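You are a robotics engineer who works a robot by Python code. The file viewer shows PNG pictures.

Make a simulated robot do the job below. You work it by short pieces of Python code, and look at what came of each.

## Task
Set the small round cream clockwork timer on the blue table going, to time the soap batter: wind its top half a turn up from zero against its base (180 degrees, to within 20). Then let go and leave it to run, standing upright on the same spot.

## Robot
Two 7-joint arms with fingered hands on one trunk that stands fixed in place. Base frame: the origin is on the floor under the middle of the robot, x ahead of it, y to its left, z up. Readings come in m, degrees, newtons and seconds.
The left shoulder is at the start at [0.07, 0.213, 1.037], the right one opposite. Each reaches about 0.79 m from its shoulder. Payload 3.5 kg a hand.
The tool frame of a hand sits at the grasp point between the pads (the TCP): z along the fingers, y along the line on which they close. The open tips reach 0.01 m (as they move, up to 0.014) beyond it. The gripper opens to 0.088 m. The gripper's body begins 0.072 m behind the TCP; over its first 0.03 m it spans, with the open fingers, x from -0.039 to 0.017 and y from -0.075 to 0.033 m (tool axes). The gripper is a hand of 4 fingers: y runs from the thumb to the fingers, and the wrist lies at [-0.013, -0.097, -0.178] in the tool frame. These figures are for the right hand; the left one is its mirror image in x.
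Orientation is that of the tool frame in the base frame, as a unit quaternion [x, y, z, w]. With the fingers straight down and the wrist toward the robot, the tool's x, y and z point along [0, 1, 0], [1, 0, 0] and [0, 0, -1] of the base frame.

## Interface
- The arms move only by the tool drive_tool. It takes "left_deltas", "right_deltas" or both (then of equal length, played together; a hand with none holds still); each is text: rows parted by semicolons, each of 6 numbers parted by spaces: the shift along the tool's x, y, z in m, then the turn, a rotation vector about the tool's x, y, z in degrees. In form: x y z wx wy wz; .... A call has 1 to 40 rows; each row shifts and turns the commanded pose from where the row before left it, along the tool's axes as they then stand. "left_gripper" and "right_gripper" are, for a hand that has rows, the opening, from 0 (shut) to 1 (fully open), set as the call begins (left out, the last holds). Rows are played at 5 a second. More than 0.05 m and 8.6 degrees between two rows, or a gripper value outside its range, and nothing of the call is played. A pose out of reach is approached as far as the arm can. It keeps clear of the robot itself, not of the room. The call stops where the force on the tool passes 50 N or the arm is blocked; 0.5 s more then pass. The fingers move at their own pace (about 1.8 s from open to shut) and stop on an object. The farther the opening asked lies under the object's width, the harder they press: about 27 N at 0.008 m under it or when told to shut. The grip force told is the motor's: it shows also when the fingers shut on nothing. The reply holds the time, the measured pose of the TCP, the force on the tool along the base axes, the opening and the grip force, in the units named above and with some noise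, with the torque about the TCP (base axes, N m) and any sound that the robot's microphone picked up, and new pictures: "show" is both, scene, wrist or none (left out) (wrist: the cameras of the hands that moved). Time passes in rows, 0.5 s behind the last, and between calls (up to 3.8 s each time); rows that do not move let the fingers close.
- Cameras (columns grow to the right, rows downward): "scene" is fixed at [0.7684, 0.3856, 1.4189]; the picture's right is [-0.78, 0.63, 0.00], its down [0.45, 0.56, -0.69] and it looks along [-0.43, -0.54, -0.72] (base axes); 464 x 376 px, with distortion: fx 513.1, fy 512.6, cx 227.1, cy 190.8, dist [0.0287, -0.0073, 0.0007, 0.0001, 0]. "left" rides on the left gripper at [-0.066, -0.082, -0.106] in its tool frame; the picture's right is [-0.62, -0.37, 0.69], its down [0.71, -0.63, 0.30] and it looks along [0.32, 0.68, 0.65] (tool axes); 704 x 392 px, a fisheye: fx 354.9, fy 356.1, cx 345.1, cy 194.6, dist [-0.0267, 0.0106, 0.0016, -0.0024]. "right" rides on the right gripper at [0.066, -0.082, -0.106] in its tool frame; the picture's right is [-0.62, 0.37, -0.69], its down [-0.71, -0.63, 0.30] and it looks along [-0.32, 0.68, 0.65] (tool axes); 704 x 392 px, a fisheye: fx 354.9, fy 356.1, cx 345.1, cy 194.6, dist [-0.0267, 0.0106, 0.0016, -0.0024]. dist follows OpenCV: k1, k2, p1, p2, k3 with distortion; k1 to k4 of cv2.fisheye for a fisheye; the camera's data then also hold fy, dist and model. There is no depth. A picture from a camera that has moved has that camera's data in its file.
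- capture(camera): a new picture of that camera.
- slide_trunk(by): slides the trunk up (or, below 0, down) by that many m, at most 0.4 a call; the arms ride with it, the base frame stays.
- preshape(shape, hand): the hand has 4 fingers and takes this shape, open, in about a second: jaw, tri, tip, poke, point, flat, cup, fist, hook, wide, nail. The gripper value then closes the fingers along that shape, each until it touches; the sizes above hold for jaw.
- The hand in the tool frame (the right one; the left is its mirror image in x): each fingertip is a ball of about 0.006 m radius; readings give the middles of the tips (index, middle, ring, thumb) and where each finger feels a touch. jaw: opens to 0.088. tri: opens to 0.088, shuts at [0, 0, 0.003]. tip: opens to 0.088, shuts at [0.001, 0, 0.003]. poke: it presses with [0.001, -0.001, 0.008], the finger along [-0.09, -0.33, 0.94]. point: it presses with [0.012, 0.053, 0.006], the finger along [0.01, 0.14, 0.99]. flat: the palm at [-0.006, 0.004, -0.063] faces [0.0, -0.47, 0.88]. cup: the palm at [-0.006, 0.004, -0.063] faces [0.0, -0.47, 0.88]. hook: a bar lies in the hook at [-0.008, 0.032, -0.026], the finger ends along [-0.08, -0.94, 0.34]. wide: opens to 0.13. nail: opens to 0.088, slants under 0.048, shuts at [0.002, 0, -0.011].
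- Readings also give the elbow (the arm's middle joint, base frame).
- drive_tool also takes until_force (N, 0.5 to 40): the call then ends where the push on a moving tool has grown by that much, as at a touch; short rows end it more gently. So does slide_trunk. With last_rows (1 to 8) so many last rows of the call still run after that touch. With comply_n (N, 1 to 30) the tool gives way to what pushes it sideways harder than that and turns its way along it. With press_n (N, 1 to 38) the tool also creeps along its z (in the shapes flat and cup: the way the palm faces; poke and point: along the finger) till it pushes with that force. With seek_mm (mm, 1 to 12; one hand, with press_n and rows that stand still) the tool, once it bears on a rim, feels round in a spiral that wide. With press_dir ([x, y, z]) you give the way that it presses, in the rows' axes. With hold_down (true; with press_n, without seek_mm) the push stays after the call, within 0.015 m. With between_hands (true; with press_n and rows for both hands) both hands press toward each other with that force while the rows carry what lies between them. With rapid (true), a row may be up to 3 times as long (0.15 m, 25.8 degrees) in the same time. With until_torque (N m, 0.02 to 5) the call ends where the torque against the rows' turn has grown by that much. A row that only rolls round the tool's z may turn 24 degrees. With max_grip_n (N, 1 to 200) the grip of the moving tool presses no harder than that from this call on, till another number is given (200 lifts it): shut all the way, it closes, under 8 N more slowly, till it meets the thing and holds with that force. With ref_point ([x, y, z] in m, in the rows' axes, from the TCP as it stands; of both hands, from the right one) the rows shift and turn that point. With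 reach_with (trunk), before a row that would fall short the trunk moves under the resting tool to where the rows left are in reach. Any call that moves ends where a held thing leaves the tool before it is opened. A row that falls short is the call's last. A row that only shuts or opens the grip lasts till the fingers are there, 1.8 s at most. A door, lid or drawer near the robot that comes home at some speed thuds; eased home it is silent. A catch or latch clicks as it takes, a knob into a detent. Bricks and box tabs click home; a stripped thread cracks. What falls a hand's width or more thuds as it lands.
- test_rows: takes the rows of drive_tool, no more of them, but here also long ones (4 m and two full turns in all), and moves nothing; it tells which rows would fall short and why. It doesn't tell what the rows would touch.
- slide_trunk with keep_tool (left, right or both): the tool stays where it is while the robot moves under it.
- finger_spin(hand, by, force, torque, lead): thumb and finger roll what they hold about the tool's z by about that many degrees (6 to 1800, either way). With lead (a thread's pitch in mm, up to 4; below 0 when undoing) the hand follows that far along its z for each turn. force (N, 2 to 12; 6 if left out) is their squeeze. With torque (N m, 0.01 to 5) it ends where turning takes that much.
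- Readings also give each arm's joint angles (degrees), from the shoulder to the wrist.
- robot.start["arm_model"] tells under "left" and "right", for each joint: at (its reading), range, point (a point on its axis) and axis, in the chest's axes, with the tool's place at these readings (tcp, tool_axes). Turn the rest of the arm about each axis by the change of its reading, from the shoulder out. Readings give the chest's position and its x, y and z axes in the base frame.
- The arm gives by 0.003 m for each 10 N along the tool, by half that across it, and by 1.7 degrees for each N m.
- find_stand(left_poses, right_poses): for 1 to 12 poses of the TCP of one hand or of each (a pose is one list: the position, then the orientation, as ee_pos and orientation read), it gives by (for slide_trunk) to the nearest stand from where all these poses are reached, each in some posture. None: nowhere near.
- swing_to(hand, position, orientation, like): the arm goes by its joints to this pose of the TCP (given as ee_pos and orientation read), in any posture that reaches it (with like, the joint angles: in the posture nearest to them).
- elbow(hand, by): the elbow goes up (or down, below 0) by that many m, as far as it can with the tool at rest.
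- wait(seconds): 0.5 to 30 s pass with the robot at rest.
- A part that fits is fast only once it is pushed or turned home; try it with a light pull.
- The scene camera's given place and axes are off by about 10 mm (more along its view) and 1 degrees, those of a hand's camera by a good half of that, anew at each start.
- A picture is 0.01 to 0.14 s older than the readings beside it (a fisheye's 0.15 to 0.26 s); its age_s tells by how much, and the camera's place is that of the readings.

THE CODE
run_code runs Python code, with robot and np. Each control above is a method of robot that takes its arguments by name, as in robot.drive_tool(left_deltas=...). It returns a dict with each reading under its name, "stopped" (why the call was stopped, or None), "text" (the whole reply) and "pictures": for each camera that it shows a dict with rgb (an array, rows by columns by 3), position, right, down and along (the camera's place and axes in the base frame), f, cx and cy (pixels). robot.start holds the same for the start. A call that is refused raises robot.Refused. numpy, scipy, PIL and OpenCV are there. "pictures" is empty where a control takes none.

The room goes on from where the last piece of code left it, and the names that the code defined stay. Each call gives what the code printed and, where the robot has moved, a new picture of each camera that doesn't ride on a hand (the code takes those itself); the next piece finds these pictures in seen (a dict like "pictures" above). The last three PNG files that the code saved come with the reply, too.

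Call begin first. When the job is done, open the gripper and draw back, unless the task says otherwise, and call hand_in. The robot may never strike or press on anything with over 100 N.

Request:
begin()

```text
The code runs in /workdir/runs/start0.
clock: 0.0
left_ee_pos: [0.5067, 0.2427, 1.0119]
left_orientation: [0.707, 0.707, -0.001, 0.0]
left_force: [0.7, -0.2, 0.0]
left_torque: [0.04, -0.01, -0.03]
left_finger_gap: 0.0876
left_finger_force: 0.1
left_shape: jaw
left_fingertips: [[-0.0049, 0.0492, 0.0022], [0.0088, 0.0504, 0.0035], [0.0228, 0.05, 0.0002], [0.0006, -0.0501, 0.0008]]
left_joint angles: [157.9, 40.1, 41.1, 109.9, 56.5, -12.8, -26.4]
left_elbow: [0.1812, 0.3859, 1.2495]
right_ee_pos: [0.5346, -0.1698, 0.9869]
right_orientation: [0.706, 0.708, -0.001, -0.001]
right_force: [0.2, 0.5, -0.2]
right_torque: [-0.01, -0.02, 0.03]
right_finger_gap: 0.0878
right_finger_force: 0.1
right_shape: jaw
right_fingertips: [[0.005, 0.0497, 0.0017], [-0.0091, 0.0505, 0.0033], [-0.0231, 0.0505, 0.0], [-0.0002, -0.0496, 0.0008]]
right_joint angles: [164.1, -8.1, -1.9, 109.1, -6.7, -17.6, 7.4]
right_elbow: [0.1804, -0.1708, 1.3108]
trunk travel left (down, up): [-0.6, 0.24]
chest position: [0.0032, 0.0008, 1.0374]
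chest axes: [[1.0, -0.0002, -0.0027], [0.0002, 1.0, -0.0008], [0.0027, 0.0008, 1.0]]
at 0 s; pictures: scene
```

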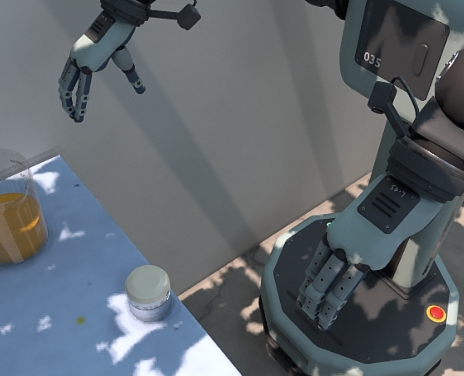

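```python
from PIL import Image
import pprint
print(robot.start.keys())
pprint.pprint({k:v for k,v in robot.start.items() if k not in('pictures','text')})
P={}
for c in ['scene','left','right']:
    r=robot.capture(camera=c)
    p=r['pictures'][c]; P[c]=p
    print(c,{k:v for k,v in p.items() if k!='rgb'})
    im=Image.fromarray(p['rgb']); im.resize((im.width*2,im.height*2),Image.LANCZOS).save(c+'.png')
```

```text
dict_keys(['stopped', 'text', 'clock', 'left_ee_pos', 'left_orientation', 'left_force', 'left_torque', 'left_finger_gap', 'left_finger_force', 'left_shape', 'left_fingertips', 'left_joint angles', 'left_elbow', 'right_ee_pos', 'right_orientation', 'right_force', 'right_torque', 'right_finger_gap', 'right_finger_force', 'right_shape', 'right_fingertips', 'right_joint angles', 'right_elbow', 'trunk travel left (down, up)', 'chest position', 'chest axes', 'pictures', 'arm_model'])
{'arm_model': {'left': {'at': [157.85,
                               40.08,
                               41.11,
                               109.93,
                               56.47,
                               -12.75,
                               -26.43],
                        'axis': [[0.0, -1.0, -0.0008],
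                                 [-0.9272, -0.0003, 0.3745],
                                 [-0.2866, -0.6433, -0.71],
                                 [0.428, 0.577, -0.6956],
                                 [0.5615, 0.4333, 0.705],
                                 [0.3539, -0.8959, 0.2687],
                                 [-0.6055, -0.0006, 0.7958]],
                        'point': [[0.0672, 0.1446, 0.0005],
                                  [0.0672, 0.2121, 0.0005],
                                  [0.0926, 0.269, 0.0634],
                                  [0.1766, 0.3874, 0.2132],
                                  [0.3497, 0.2465, 0.2029],
                                  [0.4038, 0.2536, 0.1554],
                                  [0.4371, 0.2536, 0.1116]],
                        'range': [[-66.0, 170.0],
                                  [-23.0, 147.0],
                                  [-147.0, 147.0],
                                  [2.0, 144.0],
                                  [-84.0, 84.0],
                                  [-115.0, 115.0],
                                  [-172.0, 172.0]],
                        'slides': [False,
                                   False,
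                                   False,
                                   False,
                                   False,
                                   False,
                                   False],
                        'tcp': [0.5015, 0.2411, -0.022],
                        'tool_axes': [[0.0003, 1.0, 0.0009],
                                      [1.0, -0.0003, 0.0047],
                                      [0.0047, 0.0009, -1.0]]},
               'right': {'at': [164.07,
                                -8.14,
                                -1.89,
                                109.12,
                                -6.72,
                                -17.57,
                                7.43],
                         'axis': [[0.0, -1.0, -0.0008],
                                  [0.9623, 0.0002, -0.2719],
                                  [0.2692, 0.1409, 0.9527],
                                  [-0.0068, 0.9895, -0.1444],
                                  [-0.5698, -0.1225, -0.8126],
                                  [0.1029, -0.9917, 0.0774],
                                  [0.6053, 0.0007, -0.796]],
                         'point': [[0.0672, -0.1462, 0.0002],
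                                   [0.0672, -0.2137, 0.0002],
                                   [0.091, -0.2012, 0.0845],
                                   [0.1745, -0.173, 0.2736],
                                   [0.3731, -0.1865, 0.172],
                                   [0.432, -0.1836, 0.1302],
                                   [0.4653, -0.1836, 0.0864]],
                         'range': [[-66.0, 170.0],
                                   [-23.0, 147.0],
                                   [-147.0, 147.0],
                                   [2.0, 144.0],
                                   [-84.0, 84.0],
                                   [-115.0, 115.0],
                                   [-172.0, 172.0]],
                         'slides': [False,
                                    False,
                                    False,
                                    False,
                                    False,
                                    False,
                                    False],
                         'tcp': [0.5297, -0.1709, -0.0472],
                         'tool_axes': [[0.0001, 1.0, 0.001],
                                       [1.0, -0.0001, 0.0044],
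                                       [0.0044, 0.001, -1.0]]}},
 'chest axes': [[1.0, -0.0002, -0.0027],
                [0.0002, 1.0, -0.0008],
                [0.0027, 0.0008, 1.0]],
 'chest position': [0.0032, 0.0008, 1.0374],
 'clock': 0.0,
 'left_ee_pos': [0.5067, 0.2427, 1.0119],
 'left_elbow': [0.1812, 0.3859, 1.2495],
 'left_finger_force': 0.1,
 'left_finger_gap': 0.0876,
 'left_fingertips': [[-0.0049, 0.0492, 0.0022],
                     [0.0088, 0.0504, 0.0035],
                     [0.0228, 0.05, 0.0002],
                     [0.0006, -0.0501, 0.0008]],
 'left_force': [0.7, -0.2, 0.0],
 'left_joint angles': [157.9, 40.1, 41.1, 109.9, 56.5, -12.8, -26.4],
 'left_orientation': [0.707, 0.707, -0.001, 0.0],
 'left_shape': 'jaw',
 'left_torque': [0.04, -0.01, -0.03],
 'right_ee_pos': [0.5346, -0.1698, 0.9869],
 'right_elbow': [0.1804, -0.1708, 1.3108],
 'right_finger_force': 0.1,
 'right_finger_gap': 0.0878,
 'right_fingertips': [[0.005, 0.0497, 0.0017],
                      [-0.0091, 0.0505, 0.0033],
                      [-0.0231, 0.0505, 0.0],
                      [-0.0002, -0.0496, 0.0008]],
 'right_force': [0.2, 0.5, -0.2],
 'right_joint angles': [164.1, -8.1, -1.9, 109.1, -6.7, -17.6, 7.4],
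 'right_orientation': [0.706, 0.708, -0.001, -0.001],
 'right_shape': 'jaw',
 'right_torque': [-0.01, -0.02, 0.03],
 'stopped': None,
 'trunk travel left (down, up)': [-0.6, 0.24]}
scene {'position': array([0.7684, 0.3856, 1.4189]), 'right': array([-0.7786,  0.6276,  0.    ]), 'down': array([ 0.4548,  0.5642, -0.6891]), 'along': array([-0.4325, -0.5365, -0.7246]), 'f': 513.1, 'cx': 227.1, 'cy': 190.8, 'fy': 512.6, 'dist': array([ 0.0287, -0.0073,  0.0007,  0.0001,  0.    ]), 'model': 'radial', 'age_s': 0.09}
left {'position': array([0.4245, 0.1751, 1.1173]), 'right': array([-0.3693, -0.6208, -0.6914]), 'down': array([-0.6301,  0.7142, -0.3047]), 'along': array([ 0.683 ,  0.3231, -0.655 ]), 'f': 354.9, 'cx': 345.1, 'cy': 194.6, 'fy': 356.1, 'dist': array([-0.0267,  0.0106,  0.0016, -0.0024]), 'model': 'fisheye', 'age_s': 0.185}
right {'position': array([ 0.4527, -0.1041,  1.093 ]), 'right': array([ 0.3689, -0.6194,  0.6931]), 'down': array([-0.6303, -0.7147, -0.3033]), 'along': array([ 0.6832, -0.3248, -0.654 ]), 'f': 354.9, 'cx': 345.1, 'cy': 194.6, 'fy': 356.1, 'dist': array([-0.0267,  0.0106,  0.0016, -0.0024]), 'model': 'fisheye', 'age_s': 0.221}
at 0 s; pictures: scene.png, left.png, right.png
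```

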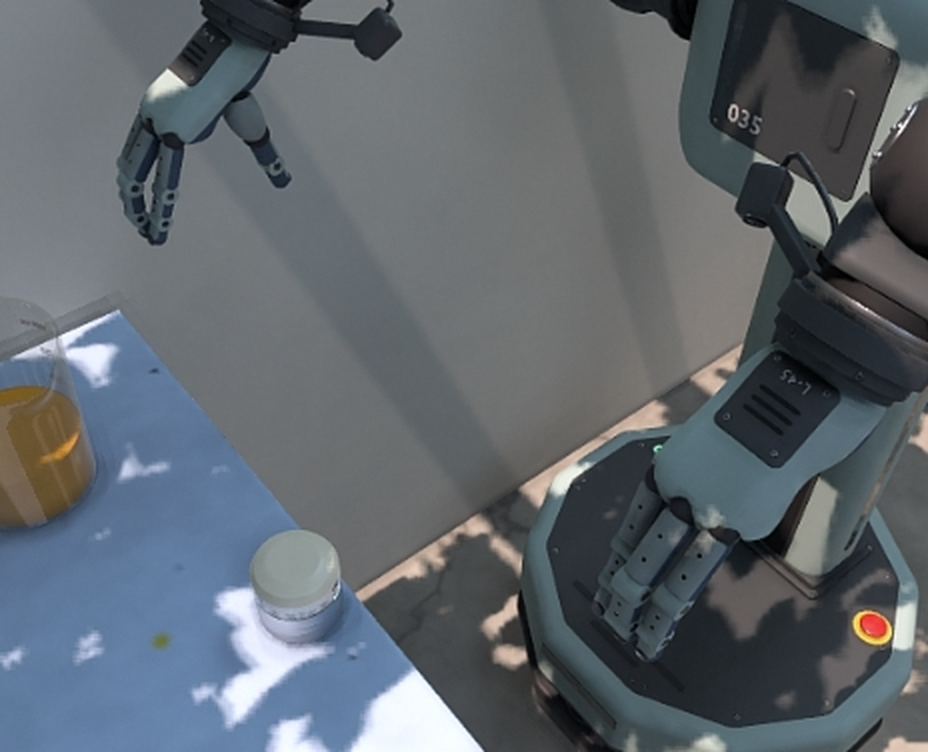

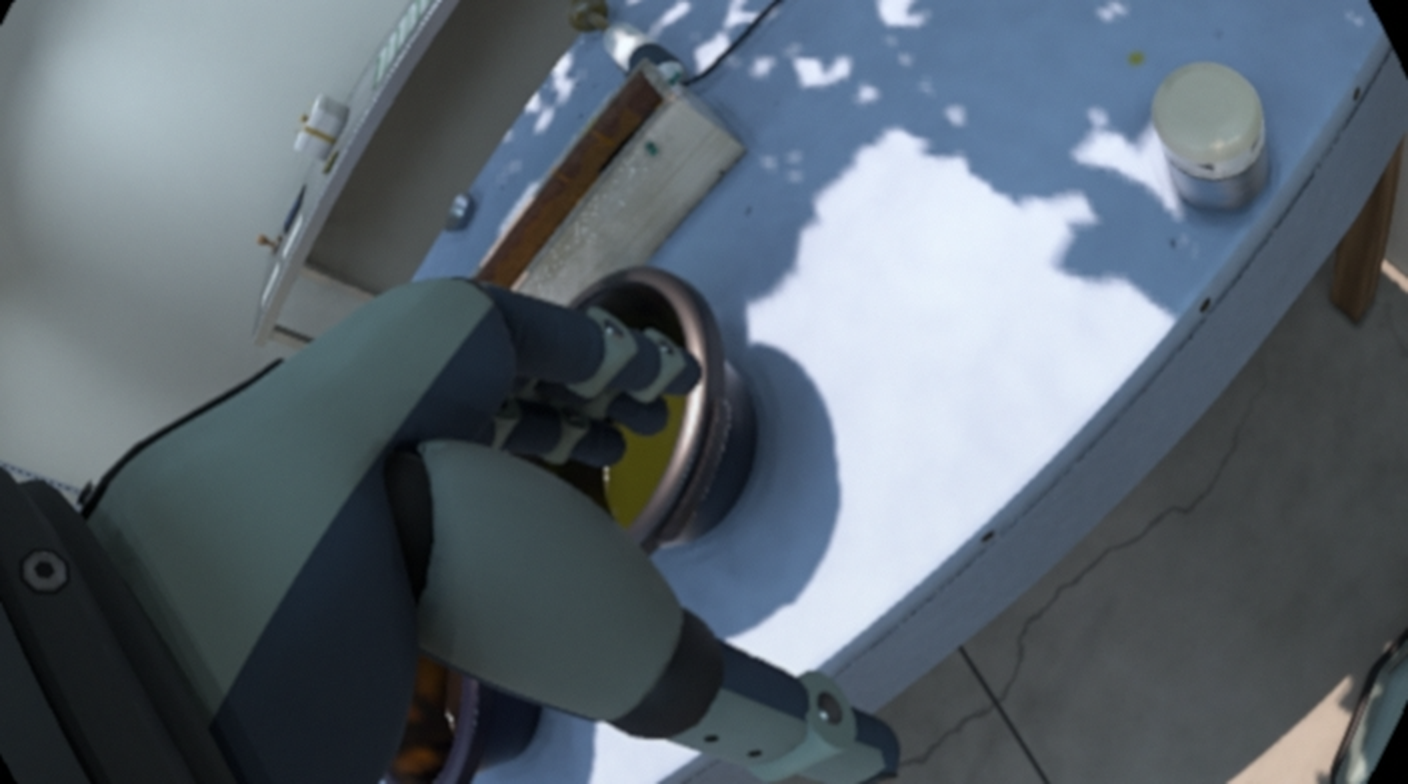

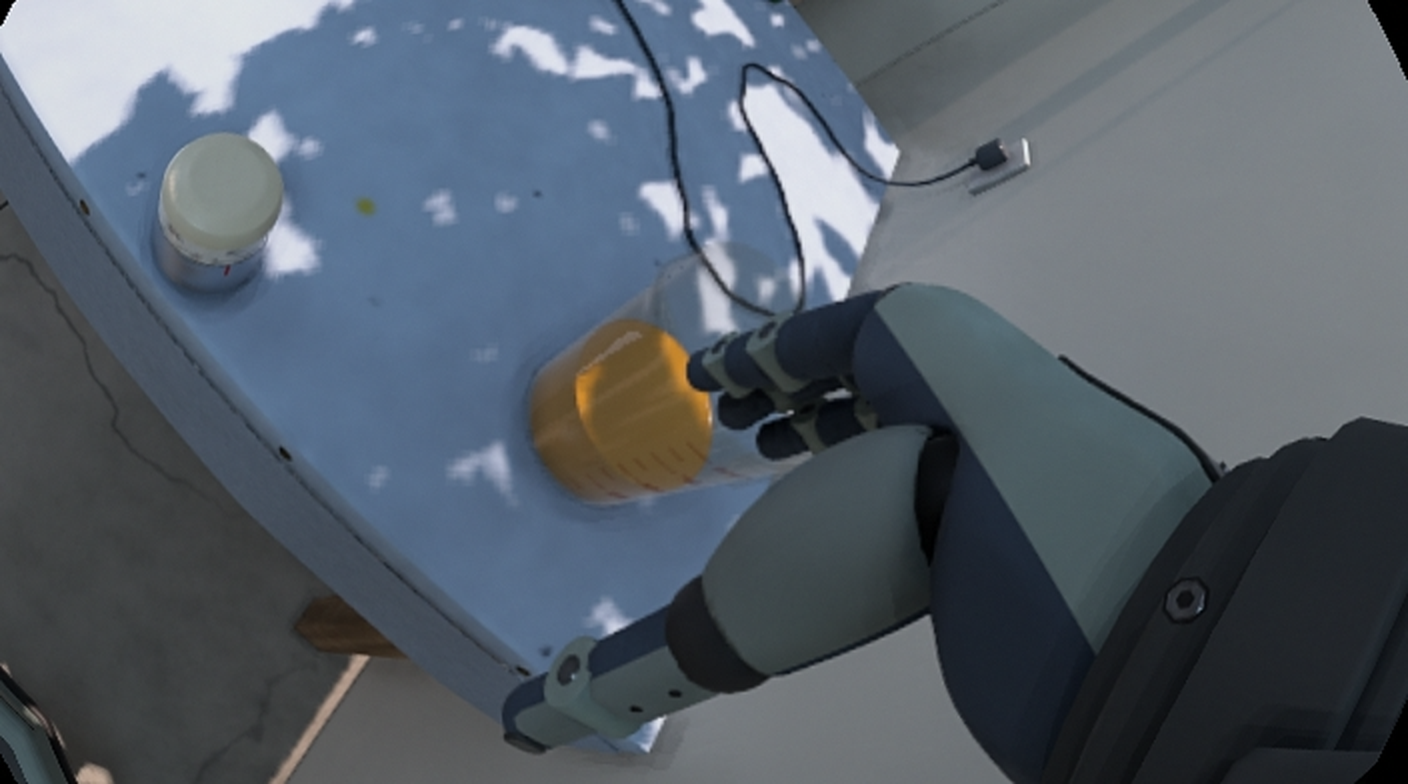

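```python
import cv2
from scipy.spatial.transform import Rotation as Rot
def Kmat(p): return np.array([[p['f'],0,p['cx']],[0,p['fy'],p['cy']],[0,0,1.]])
def Rm(p): return np.stack([p['right'],p['down'],p['along']],1)
def ray(p,u,v):
    pt=np.array([[[u,v]]],float)
    if p['model']=='fisheye': n=cv2.fisheye.undistortPoints(pt,Kmat(p),np.array(p['dist']))[0,0]
    else: n=cv2.undistortPoints(pt,Kmat(p),np.array(p['dist']))[0,0]
    d=Rm(p)@np.array([n[0],n[1],1]); return np.array(p['position']),d/np.linalg.norm(d)
def proj(p,X):
    X=np.atleast_2d(np.array(X,float)); c=(X-p['position'])@Rm(p)
    if p['model']=='fisheye':
        r=np.hypot(c[:,0],c[:,1]); th=np.arctan2(r,c[:,2]); k=p['dist']
        td=th*(1+k[0]*th**2+k[1]*th**4+k[2]*th**6+k[3]*th**8)
        return np.stack([p['f']*td*c[:,0]/r+p['cx'],p['fy']*td*c[:,1]/r+p['cy']],1)
    return cv2.projectPoints(c,np.zeros(3),np.zeros(3),Kmat(p),np.array(p['dist']))[0][:,0]
def tri(obs):
    A=np.zeros((3,3));b=np.zeros(3)
    R=[ray(*o) for o in obs]
    for o,d in R:
        M=np.eye(3)-np.outer(d,d);A+=M;b+=M@o
    X=np.linalg.solve(A,b)
    return X,[np.linalg.norm(np.cross(X-o,d)) for o,d in R]
def onz(p,u,v,z):
    o,d=ray(p,u,v); return o+d*(z-o[2])/d[2]
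def crop(p,u,v,r,name,s=8):
    im=Image.fromarray(p['rgb']).crop((int(u-r),int(v-r),int(u+r),int(v+r))).resize((2*r*s,2*r*s),Image.BICUBIC); im.save(name); return im
print(tri([(P['left'],604,54),(P['right'],111,92),(P['scene'],147.5,283)]))
print(tri([(P['left'],604,54),(P['right'],111,92)]))
print('yellow',tri([(P['left'],567.5,29),(P['right'],182.5,103),(P['scene'],80.5,320)]))
print('yellow',tri([(P['left'],567.5,29),(P['right'],182.5,103)]))
crop(P['left'],604,68,50,'a.png');crop(P['right'],110,105,50,'b.png');crop(P['scene'],148,293,50,'c.png')
```

```text
(array([0.6013149 , 0.00321978, 0.81200774]), [np.float64(0.006192912707198311), np.float64(0.00459898884628968), np.float64(0.0024412391739673752)])
(array([0.59772742, 0.00307878, 0.81718901]), [np.float64(0.004824525060709831), np.float64(0.004824525060709955)])
yellow (array([ 0.69487504, -0.03590315,  0.75871447]), [np.float64(0.004895772774442912), np.float64(0.0035075330253989084), np.float64(0.0022910881561137688)])
yellow (array([ 0.68969911, -0.03476282,  0.76421101]), [np.float64(0.0034734252423282994), np.float64(0.003473425242328233)])
at 0 s; pictures: a.png, b.png, c.png
```

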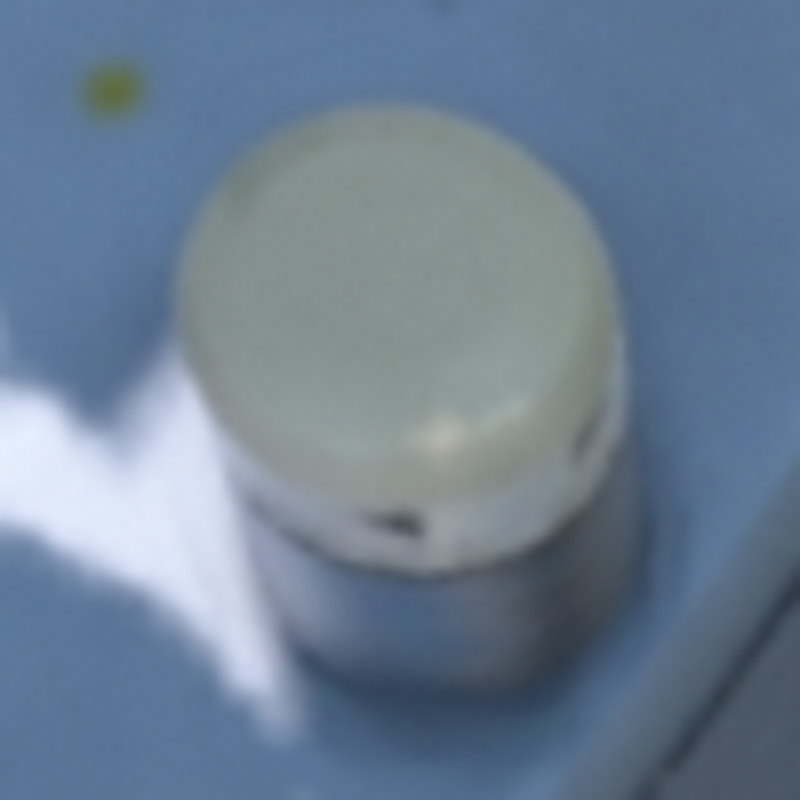

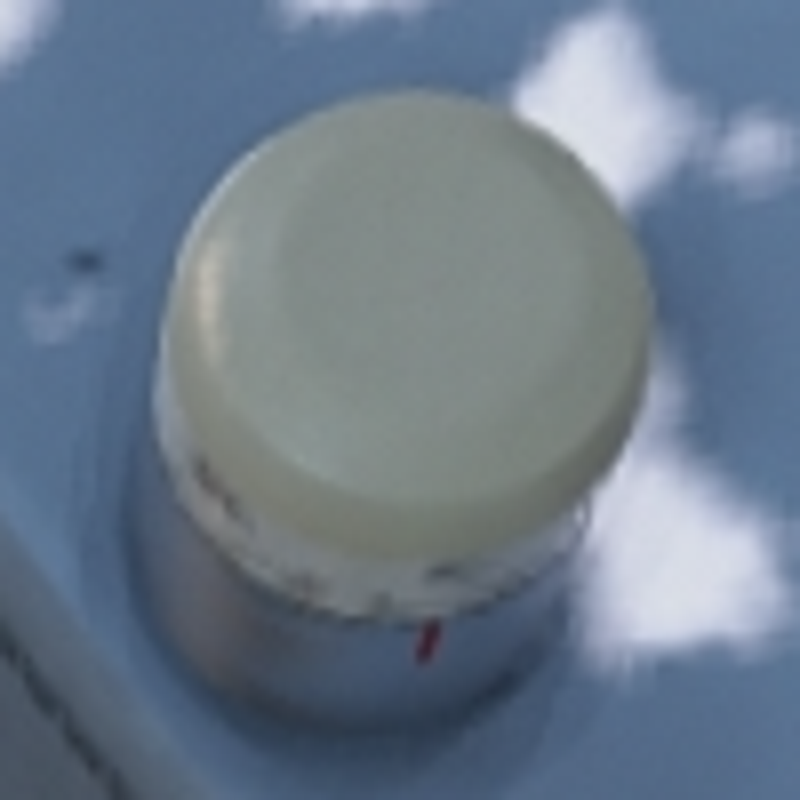

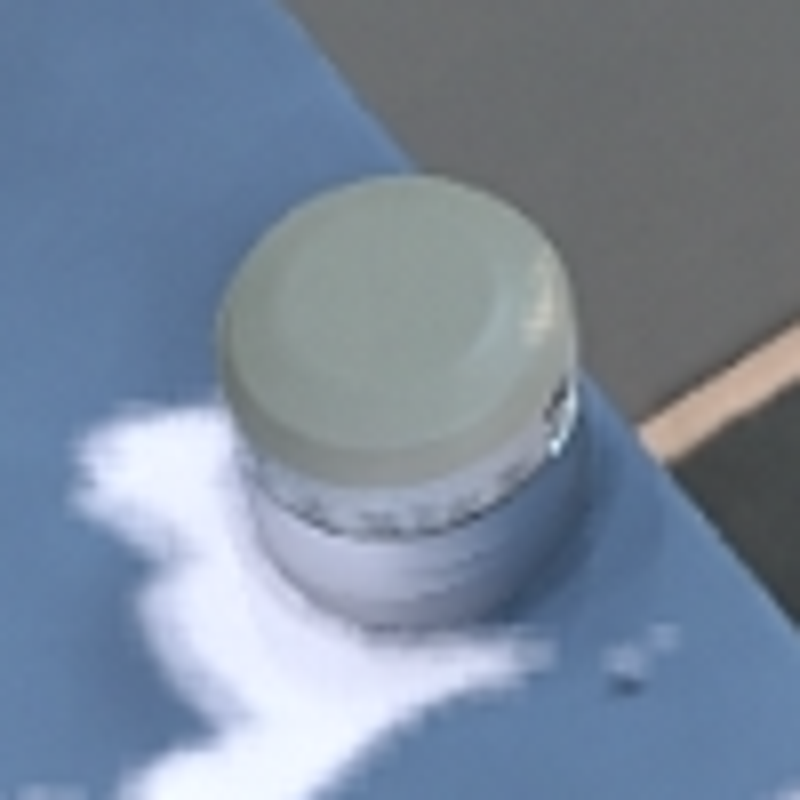

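```python
zt=0.757
for nm,c,pts in [('edge','scene',[(60,156),(120,230),(180,301),(240,374)]),('edge','right',[(5,40),(100,180),(200,285),(262,328)]),('edge','left',[(690,25),(585,157),(500,250),(405,335)]),
  ('beaker base','right',[(266,205),(285,243),(300,251)]),('beaker','scene',[(47,235),(30,259),(10,263)]),('pot base','left',[(378,225),(365,258),(335,273)]),
  ('timer base','right',[(105,146),(80,130),(128,135)]),('timer base','left',[(612,105),(632,92),(592,100)]),('timer base','scene',[(148,322),(168,309),(133,315)])]:
    print(nm,c,[onz(P[c],u,v,zt).round(3).tolist() for u,v in pts])
print('red',onz(P['right'],113.5,135,0.785))
for c in P:
    print(c,proj(P[c],[[0.6,0.003,0.812],[0.6,0.003,0.757]]))
```

```text
edge scene [[0.563, -0.375, 0.757], [0.568, -0.146, 0.757], [0.568, 0.027, 0.757], [0.57, 0.167, 0.757]]
edge right [[0.568, 0.162, 0.757], [0.564, -0.041, 0.757], [0.563, -0.183, 0.757], [0.571, -0.266, 0.757]]
edge left [[0.553, -0.137, 0.757], [0.565, 0.091, 0.757], [0.565, 0.227, 0.757], [0.563, 0.378, 0.757]]
beaker base right [[0.691, -0.188, 0.757], [0.672, -0.235, 0.757], [0.679, -0.257, 0.757]]
beaker scene [[0.666, -0.212, 0.757], [0.708, -0.184, 0.757], [0.735, -0.196, 0.757]]
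pot base left [[0.712, 0.333, 0.757], [0.688, 0.375, 0.757], [0.708, 0.432, 0.757]]
timer base right [[0.592, -0.017, 0.757], [0.581, 0.013, 0.757], [0.619, -0.024, 0.757]]
timer base left [[0.578, 0.023, 0.757], [0.568, -0.006, 0.757], [0.602, 0.032, 0.757]]
timer base scene [[0.624, 0.026, 0.757], [0.59, 0.027, 0.757], [0.634, 0.003, 0.757]]
red [ 0.59380896 -0.0215379   0.785     ]
scene [[149.0554951  280.77909633]
 [153.12895294 301.78543539]]
left [[599.50367874  52.93426866]
 [606.71156609  83.05816068]]
right [[107.93439411  97.73686977]
 [ 99.14365709 126.59558299]]
at 0 s; pictures: none, as the robot has not moved
```

```python
ims=[]
for sh in ['tri','tip']:
    r=robot.preshape(shape=sh,hand='right')
    print(sh,r['right_fingertips'],r['right_finger_gap'],r['clock'])
    p=robot.capture(camera='scene')['pictures']['scene']
    a=Image.fromarray(p['rgb']).crop((30,0,210,140)).resize((720,560),Image.BICUBIC)
    p=robot.capture(camera='right')['pictures']['right']
    b=Image.fromarray(p['rgb']).resize((1006,560),Image.BICUBIC)
    w=Image.new('RGB',(1726,560));w.paste(a,(0,0));w.paste(b,(720,0));w.save(sh+'.png')
print(r['text'])
```

```text
tri [[0.0062, 0.049, 0.003], [-0.0071, 0.0503, 0.0025], [-0.02, -0.006, -0.0446], [-0.0002, -0.0496, 0.0008]] 0.0862 0.9
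tip [[0.0003, 0.0489, 0.0019], [-0.0066, -0.0028, -0.0358], [-0.021, -0.0067, -0.0467], [-0.0002, -0.0496, 0.0008]] 0.083 1.8
clock: 1.8
left_ee_pos: [0.5072, 0.2427, 1.0121]
left_orientation: [0.707, 0.707, -0.002, 0.0]
left_force: [-0.3, 0.2, -0.2]
left_torque: [0.0, 0.01, 0.02]
left_finger_gap: 0.0876
left_finger_force: 0.1
left_shape: jaw
left_fingertips: [[-0.0049, 0.0492, 0.0022], [0.0088, 0.0504, 0.0035], [0.0228, 0.05, 0.0002], [0.0006, -0.0501, 0.0008]]
left_joint angles: [157.8, 40.0, 41.1, 109.7, 56.4, -12.9, -26.5]
left_elbow: [0.1812, 0.3859, 1.2495]
right_ee_pos: [0.5342, -0.1698, 0.9868]
right_orientation: [0.706, 0.708, -0.001, 0.0]
right_force: [0.3, 0.0, -0.1]
right_torque: [0.0, -0.04, -0.02]
right_finger_gap: 0.083
right_finger_force: 0.0
right_shape: tip
right_fingertips: [[0.0003, 0.0489, 0.0019], [-0.0066, -0.0028, -0.0358], [-0.021, -0.0067, -0.0467], [-0.0002, -0.0496, 0.0008]]
right_joint angles: [164.1, -8.2, -1.9, 109.2, -6.7, -17.6, 7.4]
right_elbow: [0.1804, -0.1708, 1.3108]
trunk travel left (down, up): [-0.6, 0.24]
chest position: [0.0032, 0.0008, 1.0374]
chest axes: [[1.0, 0.0, -0.0027], [0.0, 1.0, -0.0008], [0.0027, 0.0008, 1.0]]
at 2 s; pictures: scene, tri.png, tip.png
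```

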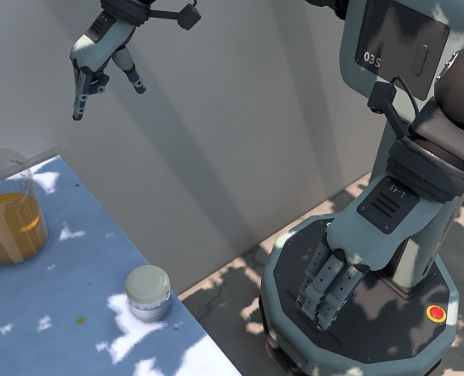

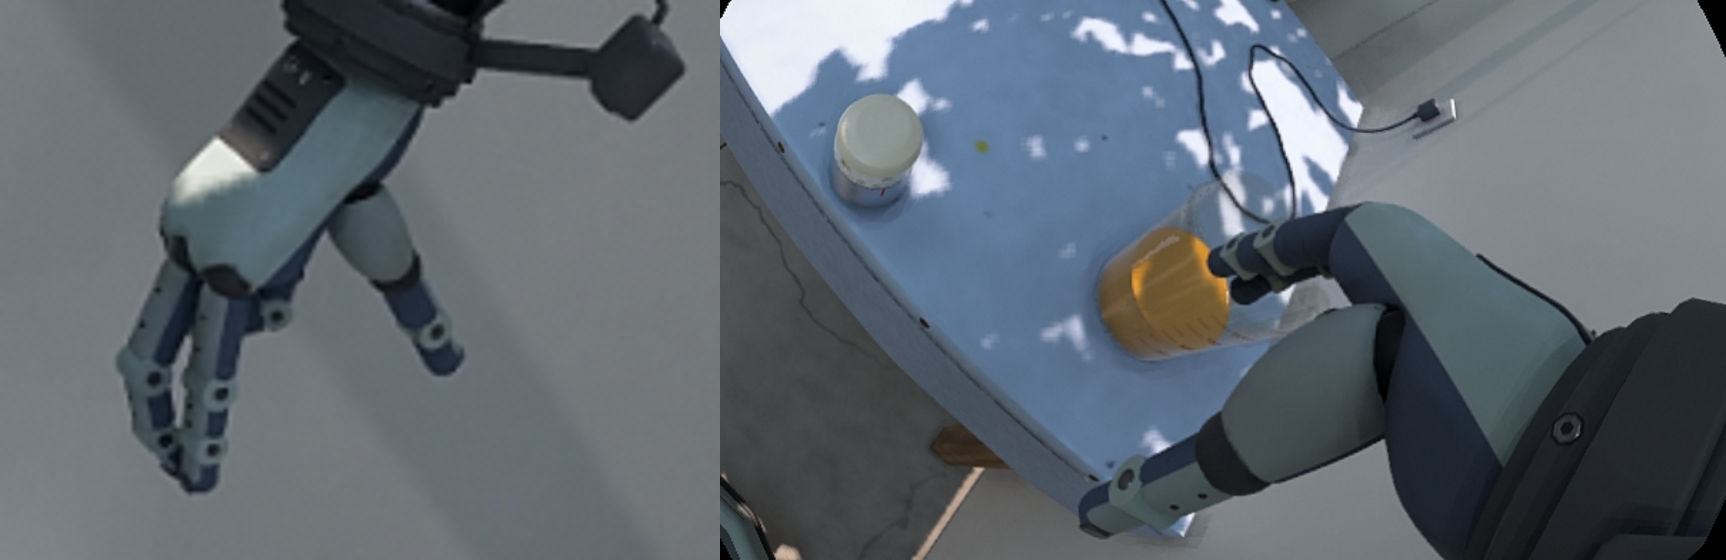

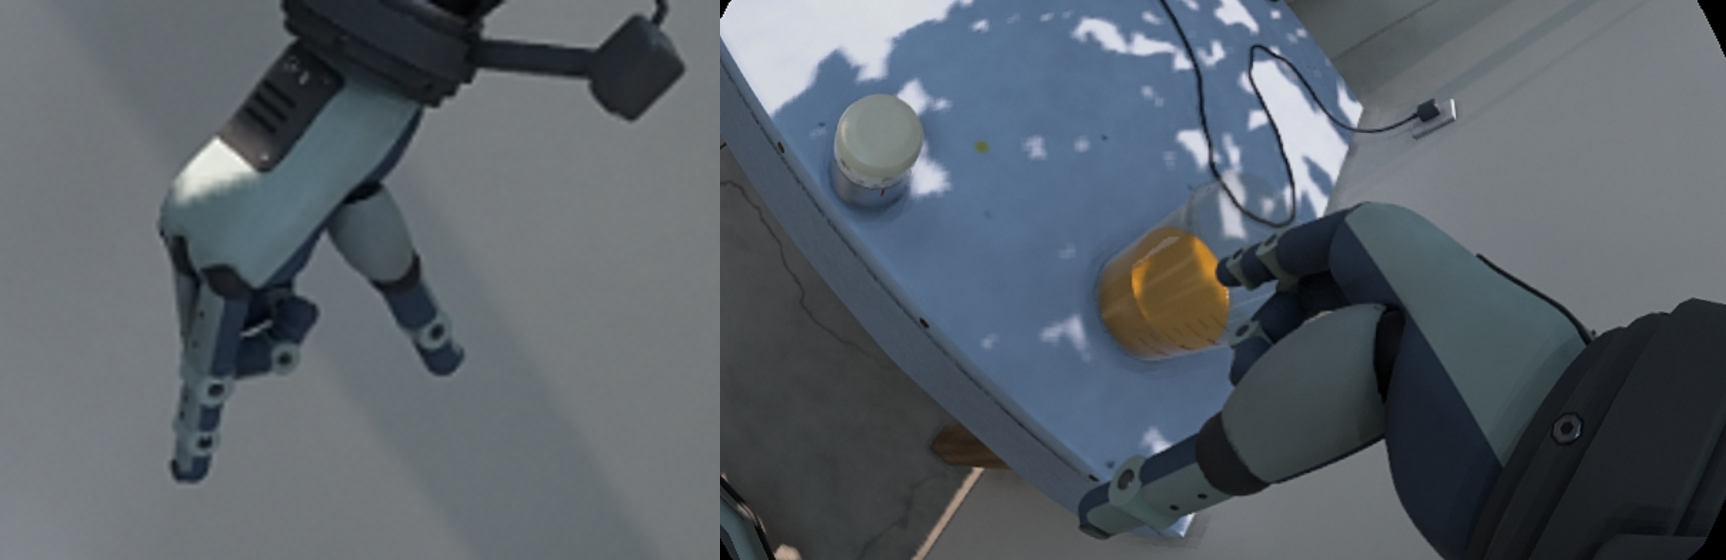

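```python
S={}
def upd(r):
    S.update({k:v for k,v in r.items() if k not in('pictures','text')}); return r
upd(robot.preshape(shape='tri',hand='right'))
def pose(h): return np.array(S[h+'_ee_pos']),Rot.from_quat(S[h+'_orientation'])
def Rside(psi,phi,h='right'):
    a,b=np.radians([psi,phi])
    z=np.array([np.cos(b)*np.cos(a),np.cos(b)*np.sin(a),-np.sin(b)]); x=np.array([np.sin(b)*np.cos(a),np.sin(b)*np.sin(a),np.cos(b)])
    if h=='left': x=-x
    return Rot.from_matrix(np.stack([x,np.cross(z,x),z],1))
def Rdown(th):
    a=np.radians(th); y=np.array([np.cos(a),np.sin(a),0]); z=np.array([0,0,-1.])
    return Rot.from_matrix(np.stack([np.cross(y,z),y,z],1))
def rows_to(p0,R0,way,ds=0.02,da=6):
    rows=[]
    for p1,R1 in way:
        p1=np.array(p1,float)
        rv=(R0.inv()*R1).as_rotvec()
        n=max(1,int(np.ceil(max(np.linalg.norm(p1-p0)/ds,np.degrees(np.linalg.norm(rv))/da))))
        R=R0
        for i in range(n):
            rows.append(np.r_[R.inv().apply((p1-p0)/n),np.degrees(rv)/n]); R=R*Rot.from_rotvec(rv/n)
        p0,R0=p1,R1
    return rows
def txt(rows): return '; '.join(' '.join('%.5f'%v for v in r) for r in rows)
def brief(h):
    p,R=pose(h); M=R.as_matrix()
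    print(h,'t',S['clock'],'pos',p.round(4),'y',M[:,1].round(3),'z',M[:,2].round(3),'F',S[h+'_force'],'T',S[h+'_torque'],'gap',S[h+'_finger_gap'],S[h+'_finger_force'],'q',S[h+'_joint angles'],'elb',S[h+'_elbow'],'stop',S['stopped'])
def test(h,way,**k):
    r=robot.test_rows(**{h+'_deltas':txt(rows_to(*pose(h),way,**k))}); print(r['text']); return r
def go(h,way,ds=0.02,da=6,grip=None,**k):
    rows=rows_to(*pose(h),way,ds,da)
    assert len(rows)<=40,len(rows)
    a={h+'_deltas':txt(rows)}
    if grip is not None:a[h+'_gripper']=grip
    r=upd(robot.drive_tool(**a,**k)); brief(h); extra(r); return r
known=('clock','left_','right_','trunk','chest')
def extra(r):
    for l in r['text'].split('\n'):
        if not l.startswith(known) or 'touch' in l: print('  >>',l)
def snap(c,name=None,s=2):
    r=robot.capture(camera=c); p=r['pictures'][c]
    im=Image.fromarray(p['rgb']); im.resize((im.width*s,im.height*s),Image.BICUBIC).save((name or c)+'.png'); return p
AM=robot.start['arm_model']
def fk(h,q,chest=None):
    m=AM[h]; R=Rot.identity(); t=np.zeros(3); pts=[]
    for i in range(7):
        P_=np.array(m['point'][i]); pts.append(R.apply(P_)+t)
        ax=np.array(m['axis'][i]); Ri=Rot.from_rotvec(ax/np.linalg.norm(ax)*np.radians(q[i]-m['at'][i]))
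        t=t+R.apply(P_-Ri.apply(P_)); R=R*Ri
    c=np.array(S['chest position'] if chest is None else chest); C=np.array(S['chest axes']).T
    return c+C@(R.apply(m['tcp'])+t), Rot.from_matrix(C)*R*Rot.from_matrix(np.array(m['tool_axes']).T), np.array([c+C@x for x in pts])
print(fk('right',S['right_joint angles']))
C0=np.array([0.60,0.003,0.78])
Rl=Rside(60,25)
pl=C0-0.10*Rl.as_matrix()[:,2]+[0,0,0.01]
print(pl)
test('right',[([0.50,-0.12,0.93],Rl),(pl,Rl)],ds=0.03,da=8)
```

```text
(array([ 0.53226653, -0.1703257 ,  0.98857437]), Rotation.from_matrix(array([[ 8.72088577e-05,  9.99999920e-01,  3.90732690e-04],
                            [ 9.99998968e-01, -8.66484888e-05, -1.43393644e-03],
                            [-1.43390247e-03,  3.90857339e-04, -9.99998896e-01]])), array([[ 0.07040054, -0.14539984,  1.03753552],
       [ 0.07040051, -0.21289984,  1.03758952],
       [ 0.0943804 , -0.20024069,  1.12181513],
       [ 0.17828396, -0.1716801 ,  1.31068315],
       [ 0.37652339, -0.18538651,  1.2084071 ],
       [ 0.4352784 , -0.1825945 ,  1.16639576],
       [ 0.46840263, -0.1827009 ,  1.12246254]]))
[ 0.55468461 -0.07548856  0.83226183]
every row is in reach
right fingertips at the last pose, as now bent (base frame): [[0.601, -0.097, 0.839], [0.592, -0.098, 0.825], [0.524, -0.117, 0.834], [0.512, -0.05, 0.833]]
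at 3 s; pictures: scene
```

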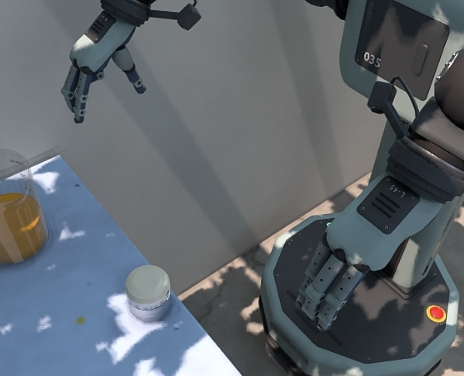

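```python
go('right',[([0.50,-0.12,0.93],Rl),(pl,Rl)],ds=0.02,da=6)
upd(robot.wait(seconds=0.5))
p1=snap('right')
uv=proj(p1,[[0.6,0.003,0.785]])[0];print(uv)
crop(p1,uv[0],uv[1],80,'a.png',6)
```

```text
right t 7.6 pos [ 0.5549 -0.0778  0.8332] y [ 0.866 -0.5   -0.002] z [ 0.453  0.786 -0.42 ] F [0.8, 0.1, 0.1] T [-0.02, -0.01, 0.0] gap 0.0862 0.0 q [118.8, 18.5, 12.6, 118.6, -35.0, 53.9, 14.4] elb [0.3309, -0.3015, 1.1475] stop None
  >> right joints allow a turn about the tool's z of: [230.0, -230.0]
  >> the right forearm leant on something, up to 9 N
[234.72983312 294.02093553]
at 8 s; pictures: scene, right.png, a.png
```

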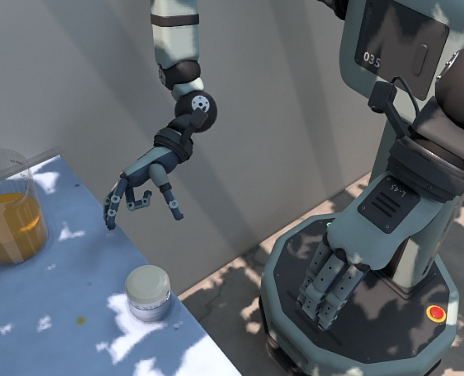

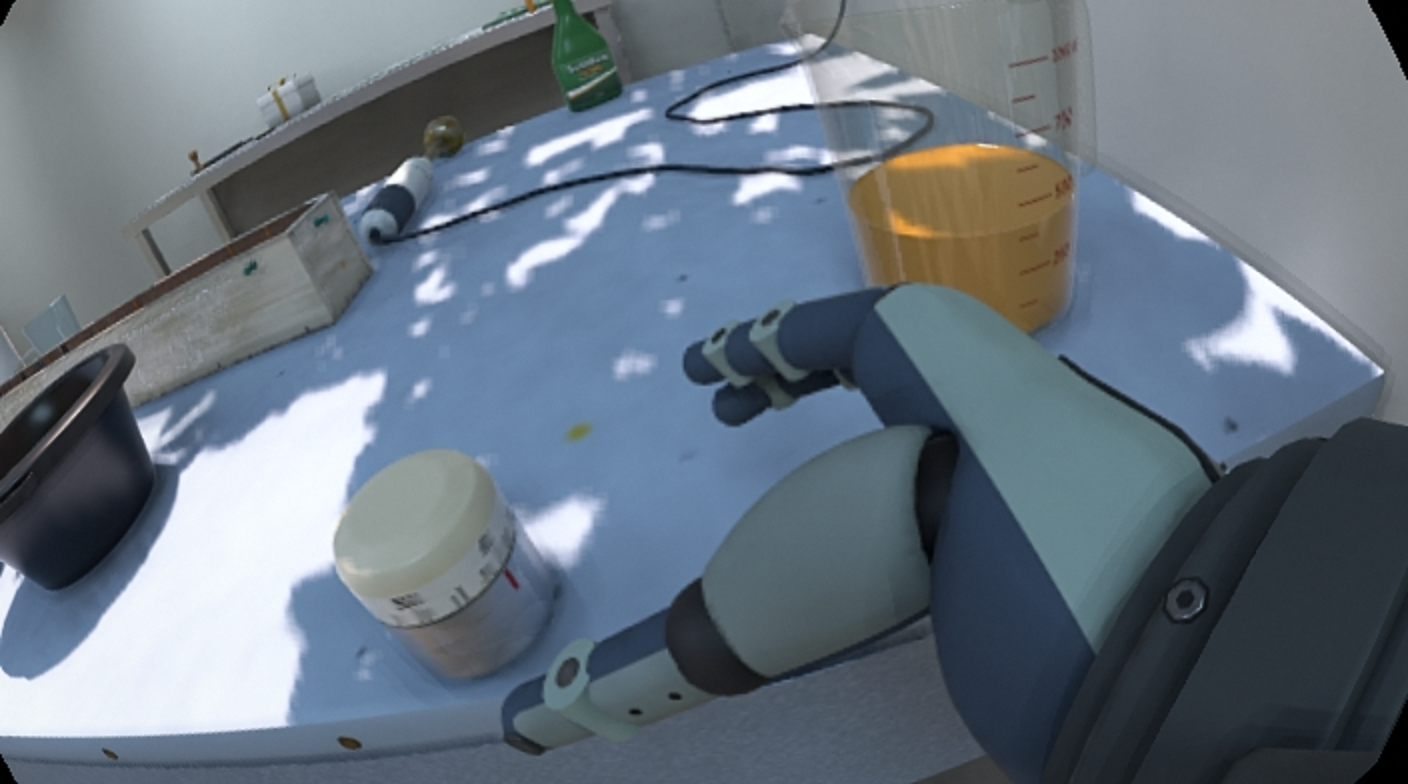

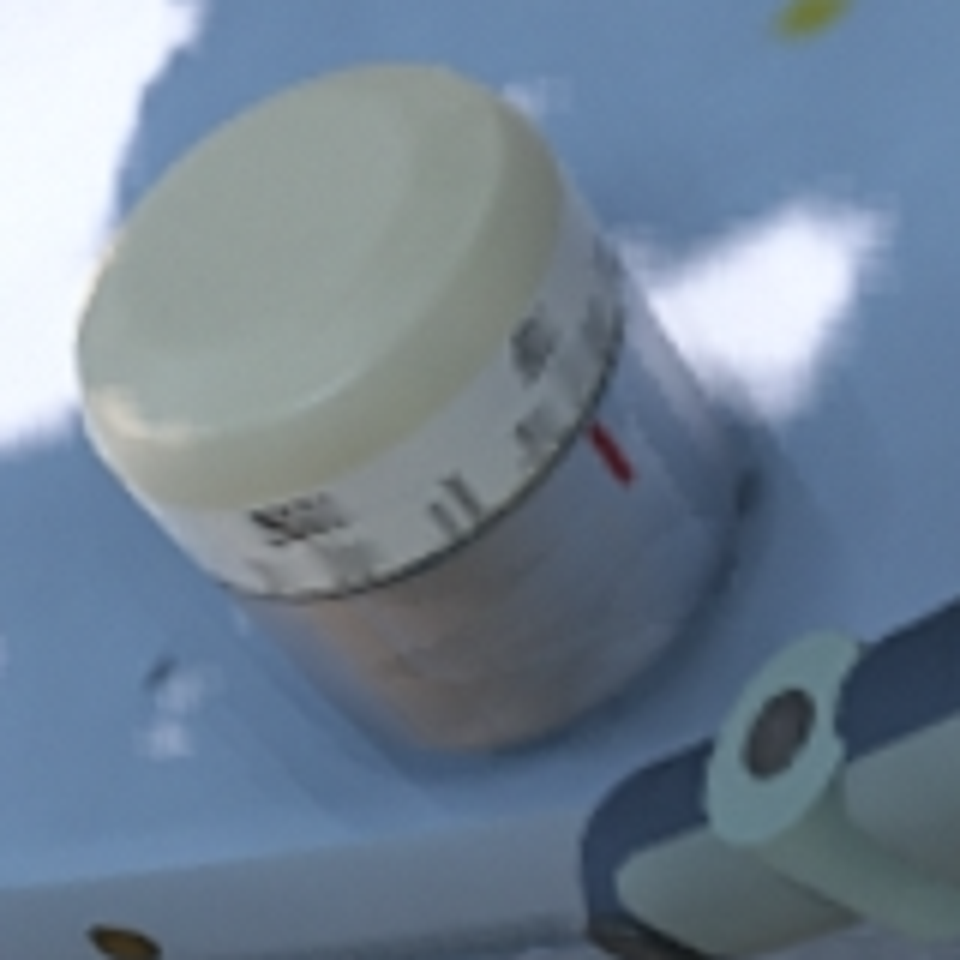

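```python
print([onz(P['scene'],u,v,0).round(3) for u,v in [(180,295),(270,238),(370,173)]])
print('socket',tri([(P['right'],497,80),(p1,0,0)]) if 0 else '')
r=upd(robot.wait(seconds=0.5)); print(r['text'])
print(fk('right',S['right_joint angles'])[2].round(3))
print('table corner',onz(p1,692,186,0.757),onz(P['right'],325,375,0.757),onz(P['scene'],60,156,0.757))
print('far corner',onz(p1,403,17,0.757),onz(P['right'],449,75,0.757))
print('yellow',tri([(P['left'],567.5,29),(P['right'],182.5,103),(p1,289.5,216)]))
```

```text
[array([ 0.327, -0.402,  0.   ]), array([-0.052, -0.393,  0.   ]), array([-0.578, -0.387,  0.   ])]
socket 
clock: 8.6
left_ee_pos: [0.5065, 0.2426, 1.0121]
left_orientation: [0.707, 0.707, -0.002, 0.0]
left_force: [0.6, 0.2, 0.8]
left_mean force: [-0.41, 0.05, 0.41]
left_torque: [0.0, -0.02, -0.05]
left_finger_gap: 0.0876
left_finger_force: 0.1
left_shape: jaw
left_fingertips: [[-0.0049, 0.0492, 0.0022], [0.0088, 0.0504, 0.0035], [0.0228, 0.05, 0.0002], [0.0006, -0.0501, 0.0008]]
left_joint angles: [158.0, 40.2, 41.1, 110.0, 56.5, -12.9, -26.5]
left_elbow: [0.1818, 0.3904, 1.2494]
right_ee_pos: [0.5546, -0.0775, 0.8337]
right_orientation: [0.73, 0.421, 0.466, -0.27]
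right_force: [0.1, 0.0, -0.8]
right_mean force: [0.07, 0.12, 0.05]
right_torque: [0.05, 0.02, 0.0]
right_finger_gap: 0.0862
right_finger_force: 0.1
right_shape: tri
right_fingertips: [[0.0069, 0.0505, 0.002], [-0.0078, 0.05, 0.0024], [-0.021, -0.0067, -0.0467], [-0.0002, -0.0496, 0.0008]]
right_joint angles: [118.9, 18.5, 12.6, 118.7, -34.9, 54.0, 14.5]
right_elbow: [0.3316, -0.3032, 1.1513]
trunk travel left (down, up): [-0.6, 0.24]
chest position: [0.0036, 0.0004, 1.0374]
chest axes: [[1.0, 0.0, -0.003], [0.0, 1.0, -0.0004], [0.003, 0.0004, 1.0]]
[[ 0.071 -0.146  1.037]
 [ 0.071 -0.213  1.037]
 [ 0.144 -0.241  1.078]
 [ 0.331 -0.301  1.149]
 [ 0.375 -0.232  0.941]
 [ 0.386 -0.174  0.899]
 [ 0.434 -0.156  0.881]]
table corner [ 0.57252639 -0.36757537  0.757     ] [ 0.57176391 -0.36995049  0.757     ] [ 0.56288419 -0.37456233  0.757     ]
far corner [ 1.52321139 -0.37012707  0.757     ] [ 1.51379218 -0.37408565  0.757     ]
yellow (array([ 0.68671333, -0.03288477,  0.76895798]), [np.float64(0.003952711597481996), np.float64(0.004141107311132958), np.float64(0.002400166615284191)])
at 9 s; pictures: scene
```

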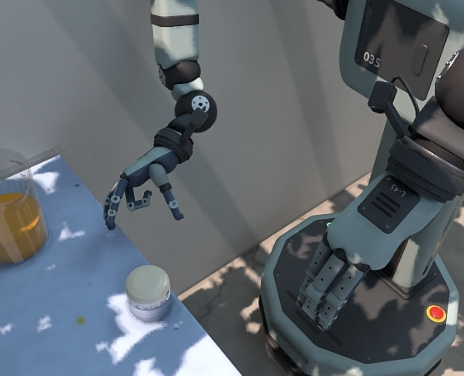

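```python
from scipy.optimize import least_squares
def cp(pts,u0,v0,s): return [(u0+(a+.5)/s-.5,v0+(b+.5)/s-.5) for a,b in pts]
def toolpose(r,h): return np.array(r[h+'_ee_pos']),Rot.from_quat(r[h+'_orientation'])
views=[
 dict(p=p1,c='right',seam=cp([(240,594),(300,600),(400,578),(500,512),(590,420),(620,320)],154,214,6),bot=cp([(420,750),(480,752),(560,730),(650,675),(720,580),(755,480)],154,214,6),
      band=cp([(165,505),(230,510),(330,485),(430,415),(520,310),(560,215)],154,214,6),pts={'y':(289.5,215.7),'d':(180.5,326)}),
 dict(p=P['right'],c='right',seam=cp([(190,520),(250,580),(330,615),(430,620),(520,590),(580,535)],60,55,8),bot=cp([(170,650),(250,715),(350,738),(450,715),(530,665)],60,55,8),
      band=cp([(185,420),(260,510),(380,560),(480,550),(580,500)],60,55,8),pts={'y':(182.7,103),'d':(70.2,87)}),
 dict(p=P['left'],c='left',seam=cp([(250,495),(330,555),(430,575),(520,555),(600,490)],554,18,8),bot=cp([(300,660),(380,695),(480,700),(570,660),(630,590)],554,18,8),
      band=cp([(240,440),(320,490),(420,505),(520,475),(600,400)],554,18,8),pts={'y':(567.5,28.8),'d':(586,121)}),
 dict(p=P['scene'],c='scene',seam=cp([(250,475),(310,525),(390,540),(470,520),(550,455)],98,243,8),bot=cp([(270,565),(330,615),(410,632),(500,610),(570,545)],98,243,8),
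      band=cp([(240,430),(300,475),(380,487),(470,468),(550,410)],98,243,8),pts={'y':(80.5,320.3),'d':(176,328)})]
def corr(p,d):
    q=dict(p); M=Rm(p); q['position']=np.array(p['position'])+M@d[:3]; M2=M@Rot.from_rotvec(d[3:]).as_matrix()
    q['right'],q['down'],q['along']=M2.T; return q
ang=np.radians(np.arange(0,360,1.0))
def circ(cx,cy,z,r): return np.stack([cx+r*np.cos(ang),cy+r*np.sin(ang),z+0*ang],1)
def dcirc(p,X,pts):
    uv=proj(p,X); out=[]
    for q in pts:
        i=np.argmin(((uv-q)**2).sum(1)); t=uv[(i+1)%360]-uv[i-1]; t/=np.linalg.norm(t); e=q-uv[i]; out.append(t[0]*e[1]-t[1]*e[0])
    return out
def res(x):
    cx,cy,zt,hs,hb,r,rb=x[:7]; F={'y':np.r_[x[7:9],zt],'d':np.r_[x[9:11],zt]}; D={'right':x[11:17],'left':x[17:23],'scene':x[23:29]}
    o=[]
    for v in views:
        p=corr(v['p'],D[v['c']])
        o+=dcirc(p,circ(cx,cy,zt+hs,r),v['seam'])+dcirc(p,circ(cx,cy,zt+hb,r),v['band'])+list(0.6*np.array(dcirc(p,circ(cx,cy,zt,rb),v['bot'])))
        for k,uv in v['pts'].items(): o+=list(proj(p,F[k])[0]-uv)
    o=list(np.array(o)/0.6)
    for c,s in [('right',.6),('left',.6),('scene',1)]: o+=list(D[c][:3]/(0.007*s))+list(D[c][3:]/(np.radians(0.7)*s))
    o.append((rb-r+0.001)/0.001)
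    return np.array(o)
x0=np.r_[0.6,0.003,0.76,0.03,0.042,0.03,0.03,0.69,-0.034,0.585,0.055,np.zeros(18)]
s=least_squares(res,x0,x_scale=0.01); print(s.x.round(4),s.cost); print(np.sqrt(np.diag(np.linalg.inv(s.jac.T@s.jac)))[:7].round(4))
X=s.x
```

```text
[ 6.029e-01  9.300e-03  7.668e-01  3.350e-02  4.880e-02  3.050e-02
  2.940e-02  6.938e-01 -2.930e-02  5.965e-01  6.440e-02  4.900e-03
 -8.000e-04 -8.700e-03  0.000e+00 -1.010e-02  7.800e-03 -5.800e-03
 -2.400e-03  7.000e-03  3.000e-04 -1.300e-03 -3.600e-03 -6.000e-04
  9.000e-04  3.000e-03  3.000e-03  4.200e-03 -4.400e-03] 23.203756279301338
[0.0035 0.0011 0.0032 0.0008 0.0009 0.0004 0.0005]
at 9 s; pictures: none, as the robot has not moved
```

```python
Cxy=np.array([0.602,0.008])
R2=Rside(50,15)
p=np.r_[Cxy,0.80]-0.055*R2.as_matrix()[:,2]
go('right',[(p,R2)],ds=0.012,da=3)
r=upd(robot.wait(seconds=0.5))
p2=snap('right'); tips2=S['right_fingertips']
uv=proj(corr(p2,X[11:17]),[[0.602,0.008,0.797]])[0];print(uv)
crop(p2,uv[0],uv[1],90,'a.png',6);print(int(uv[0]-90),int(uv[1]-90),tips2)
```

```text
right t 10.2 pos [ 0.5691 -0.0302  0.8151] y [ 0.765 -0.644  0.007] z [ 0.623  0.737 -0.26 ] F [-0.3, 0.1, 0.0] T [-0.02, 0.01, 0.02] gap 0.0862 0.1 q [105.0, 11.0, 22.8, 110.4, -35.6, 73.6, 18.1] elb [0.3586, -0.2599, 1.086] stop None
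  >> right joints allow a turn about the tool's z of: [220.0, -20.0]
[271.74383187 276.50457516]
181 186 [[0.0069, 0.0505, 0.002], [-0.0078, 0.05, 0.0024], [-0.021, -0.0067, -0.0467], [-0.0002, -0.0496, 0.0008]]
at 11 s; pictures: scene, right.png, a.png
```

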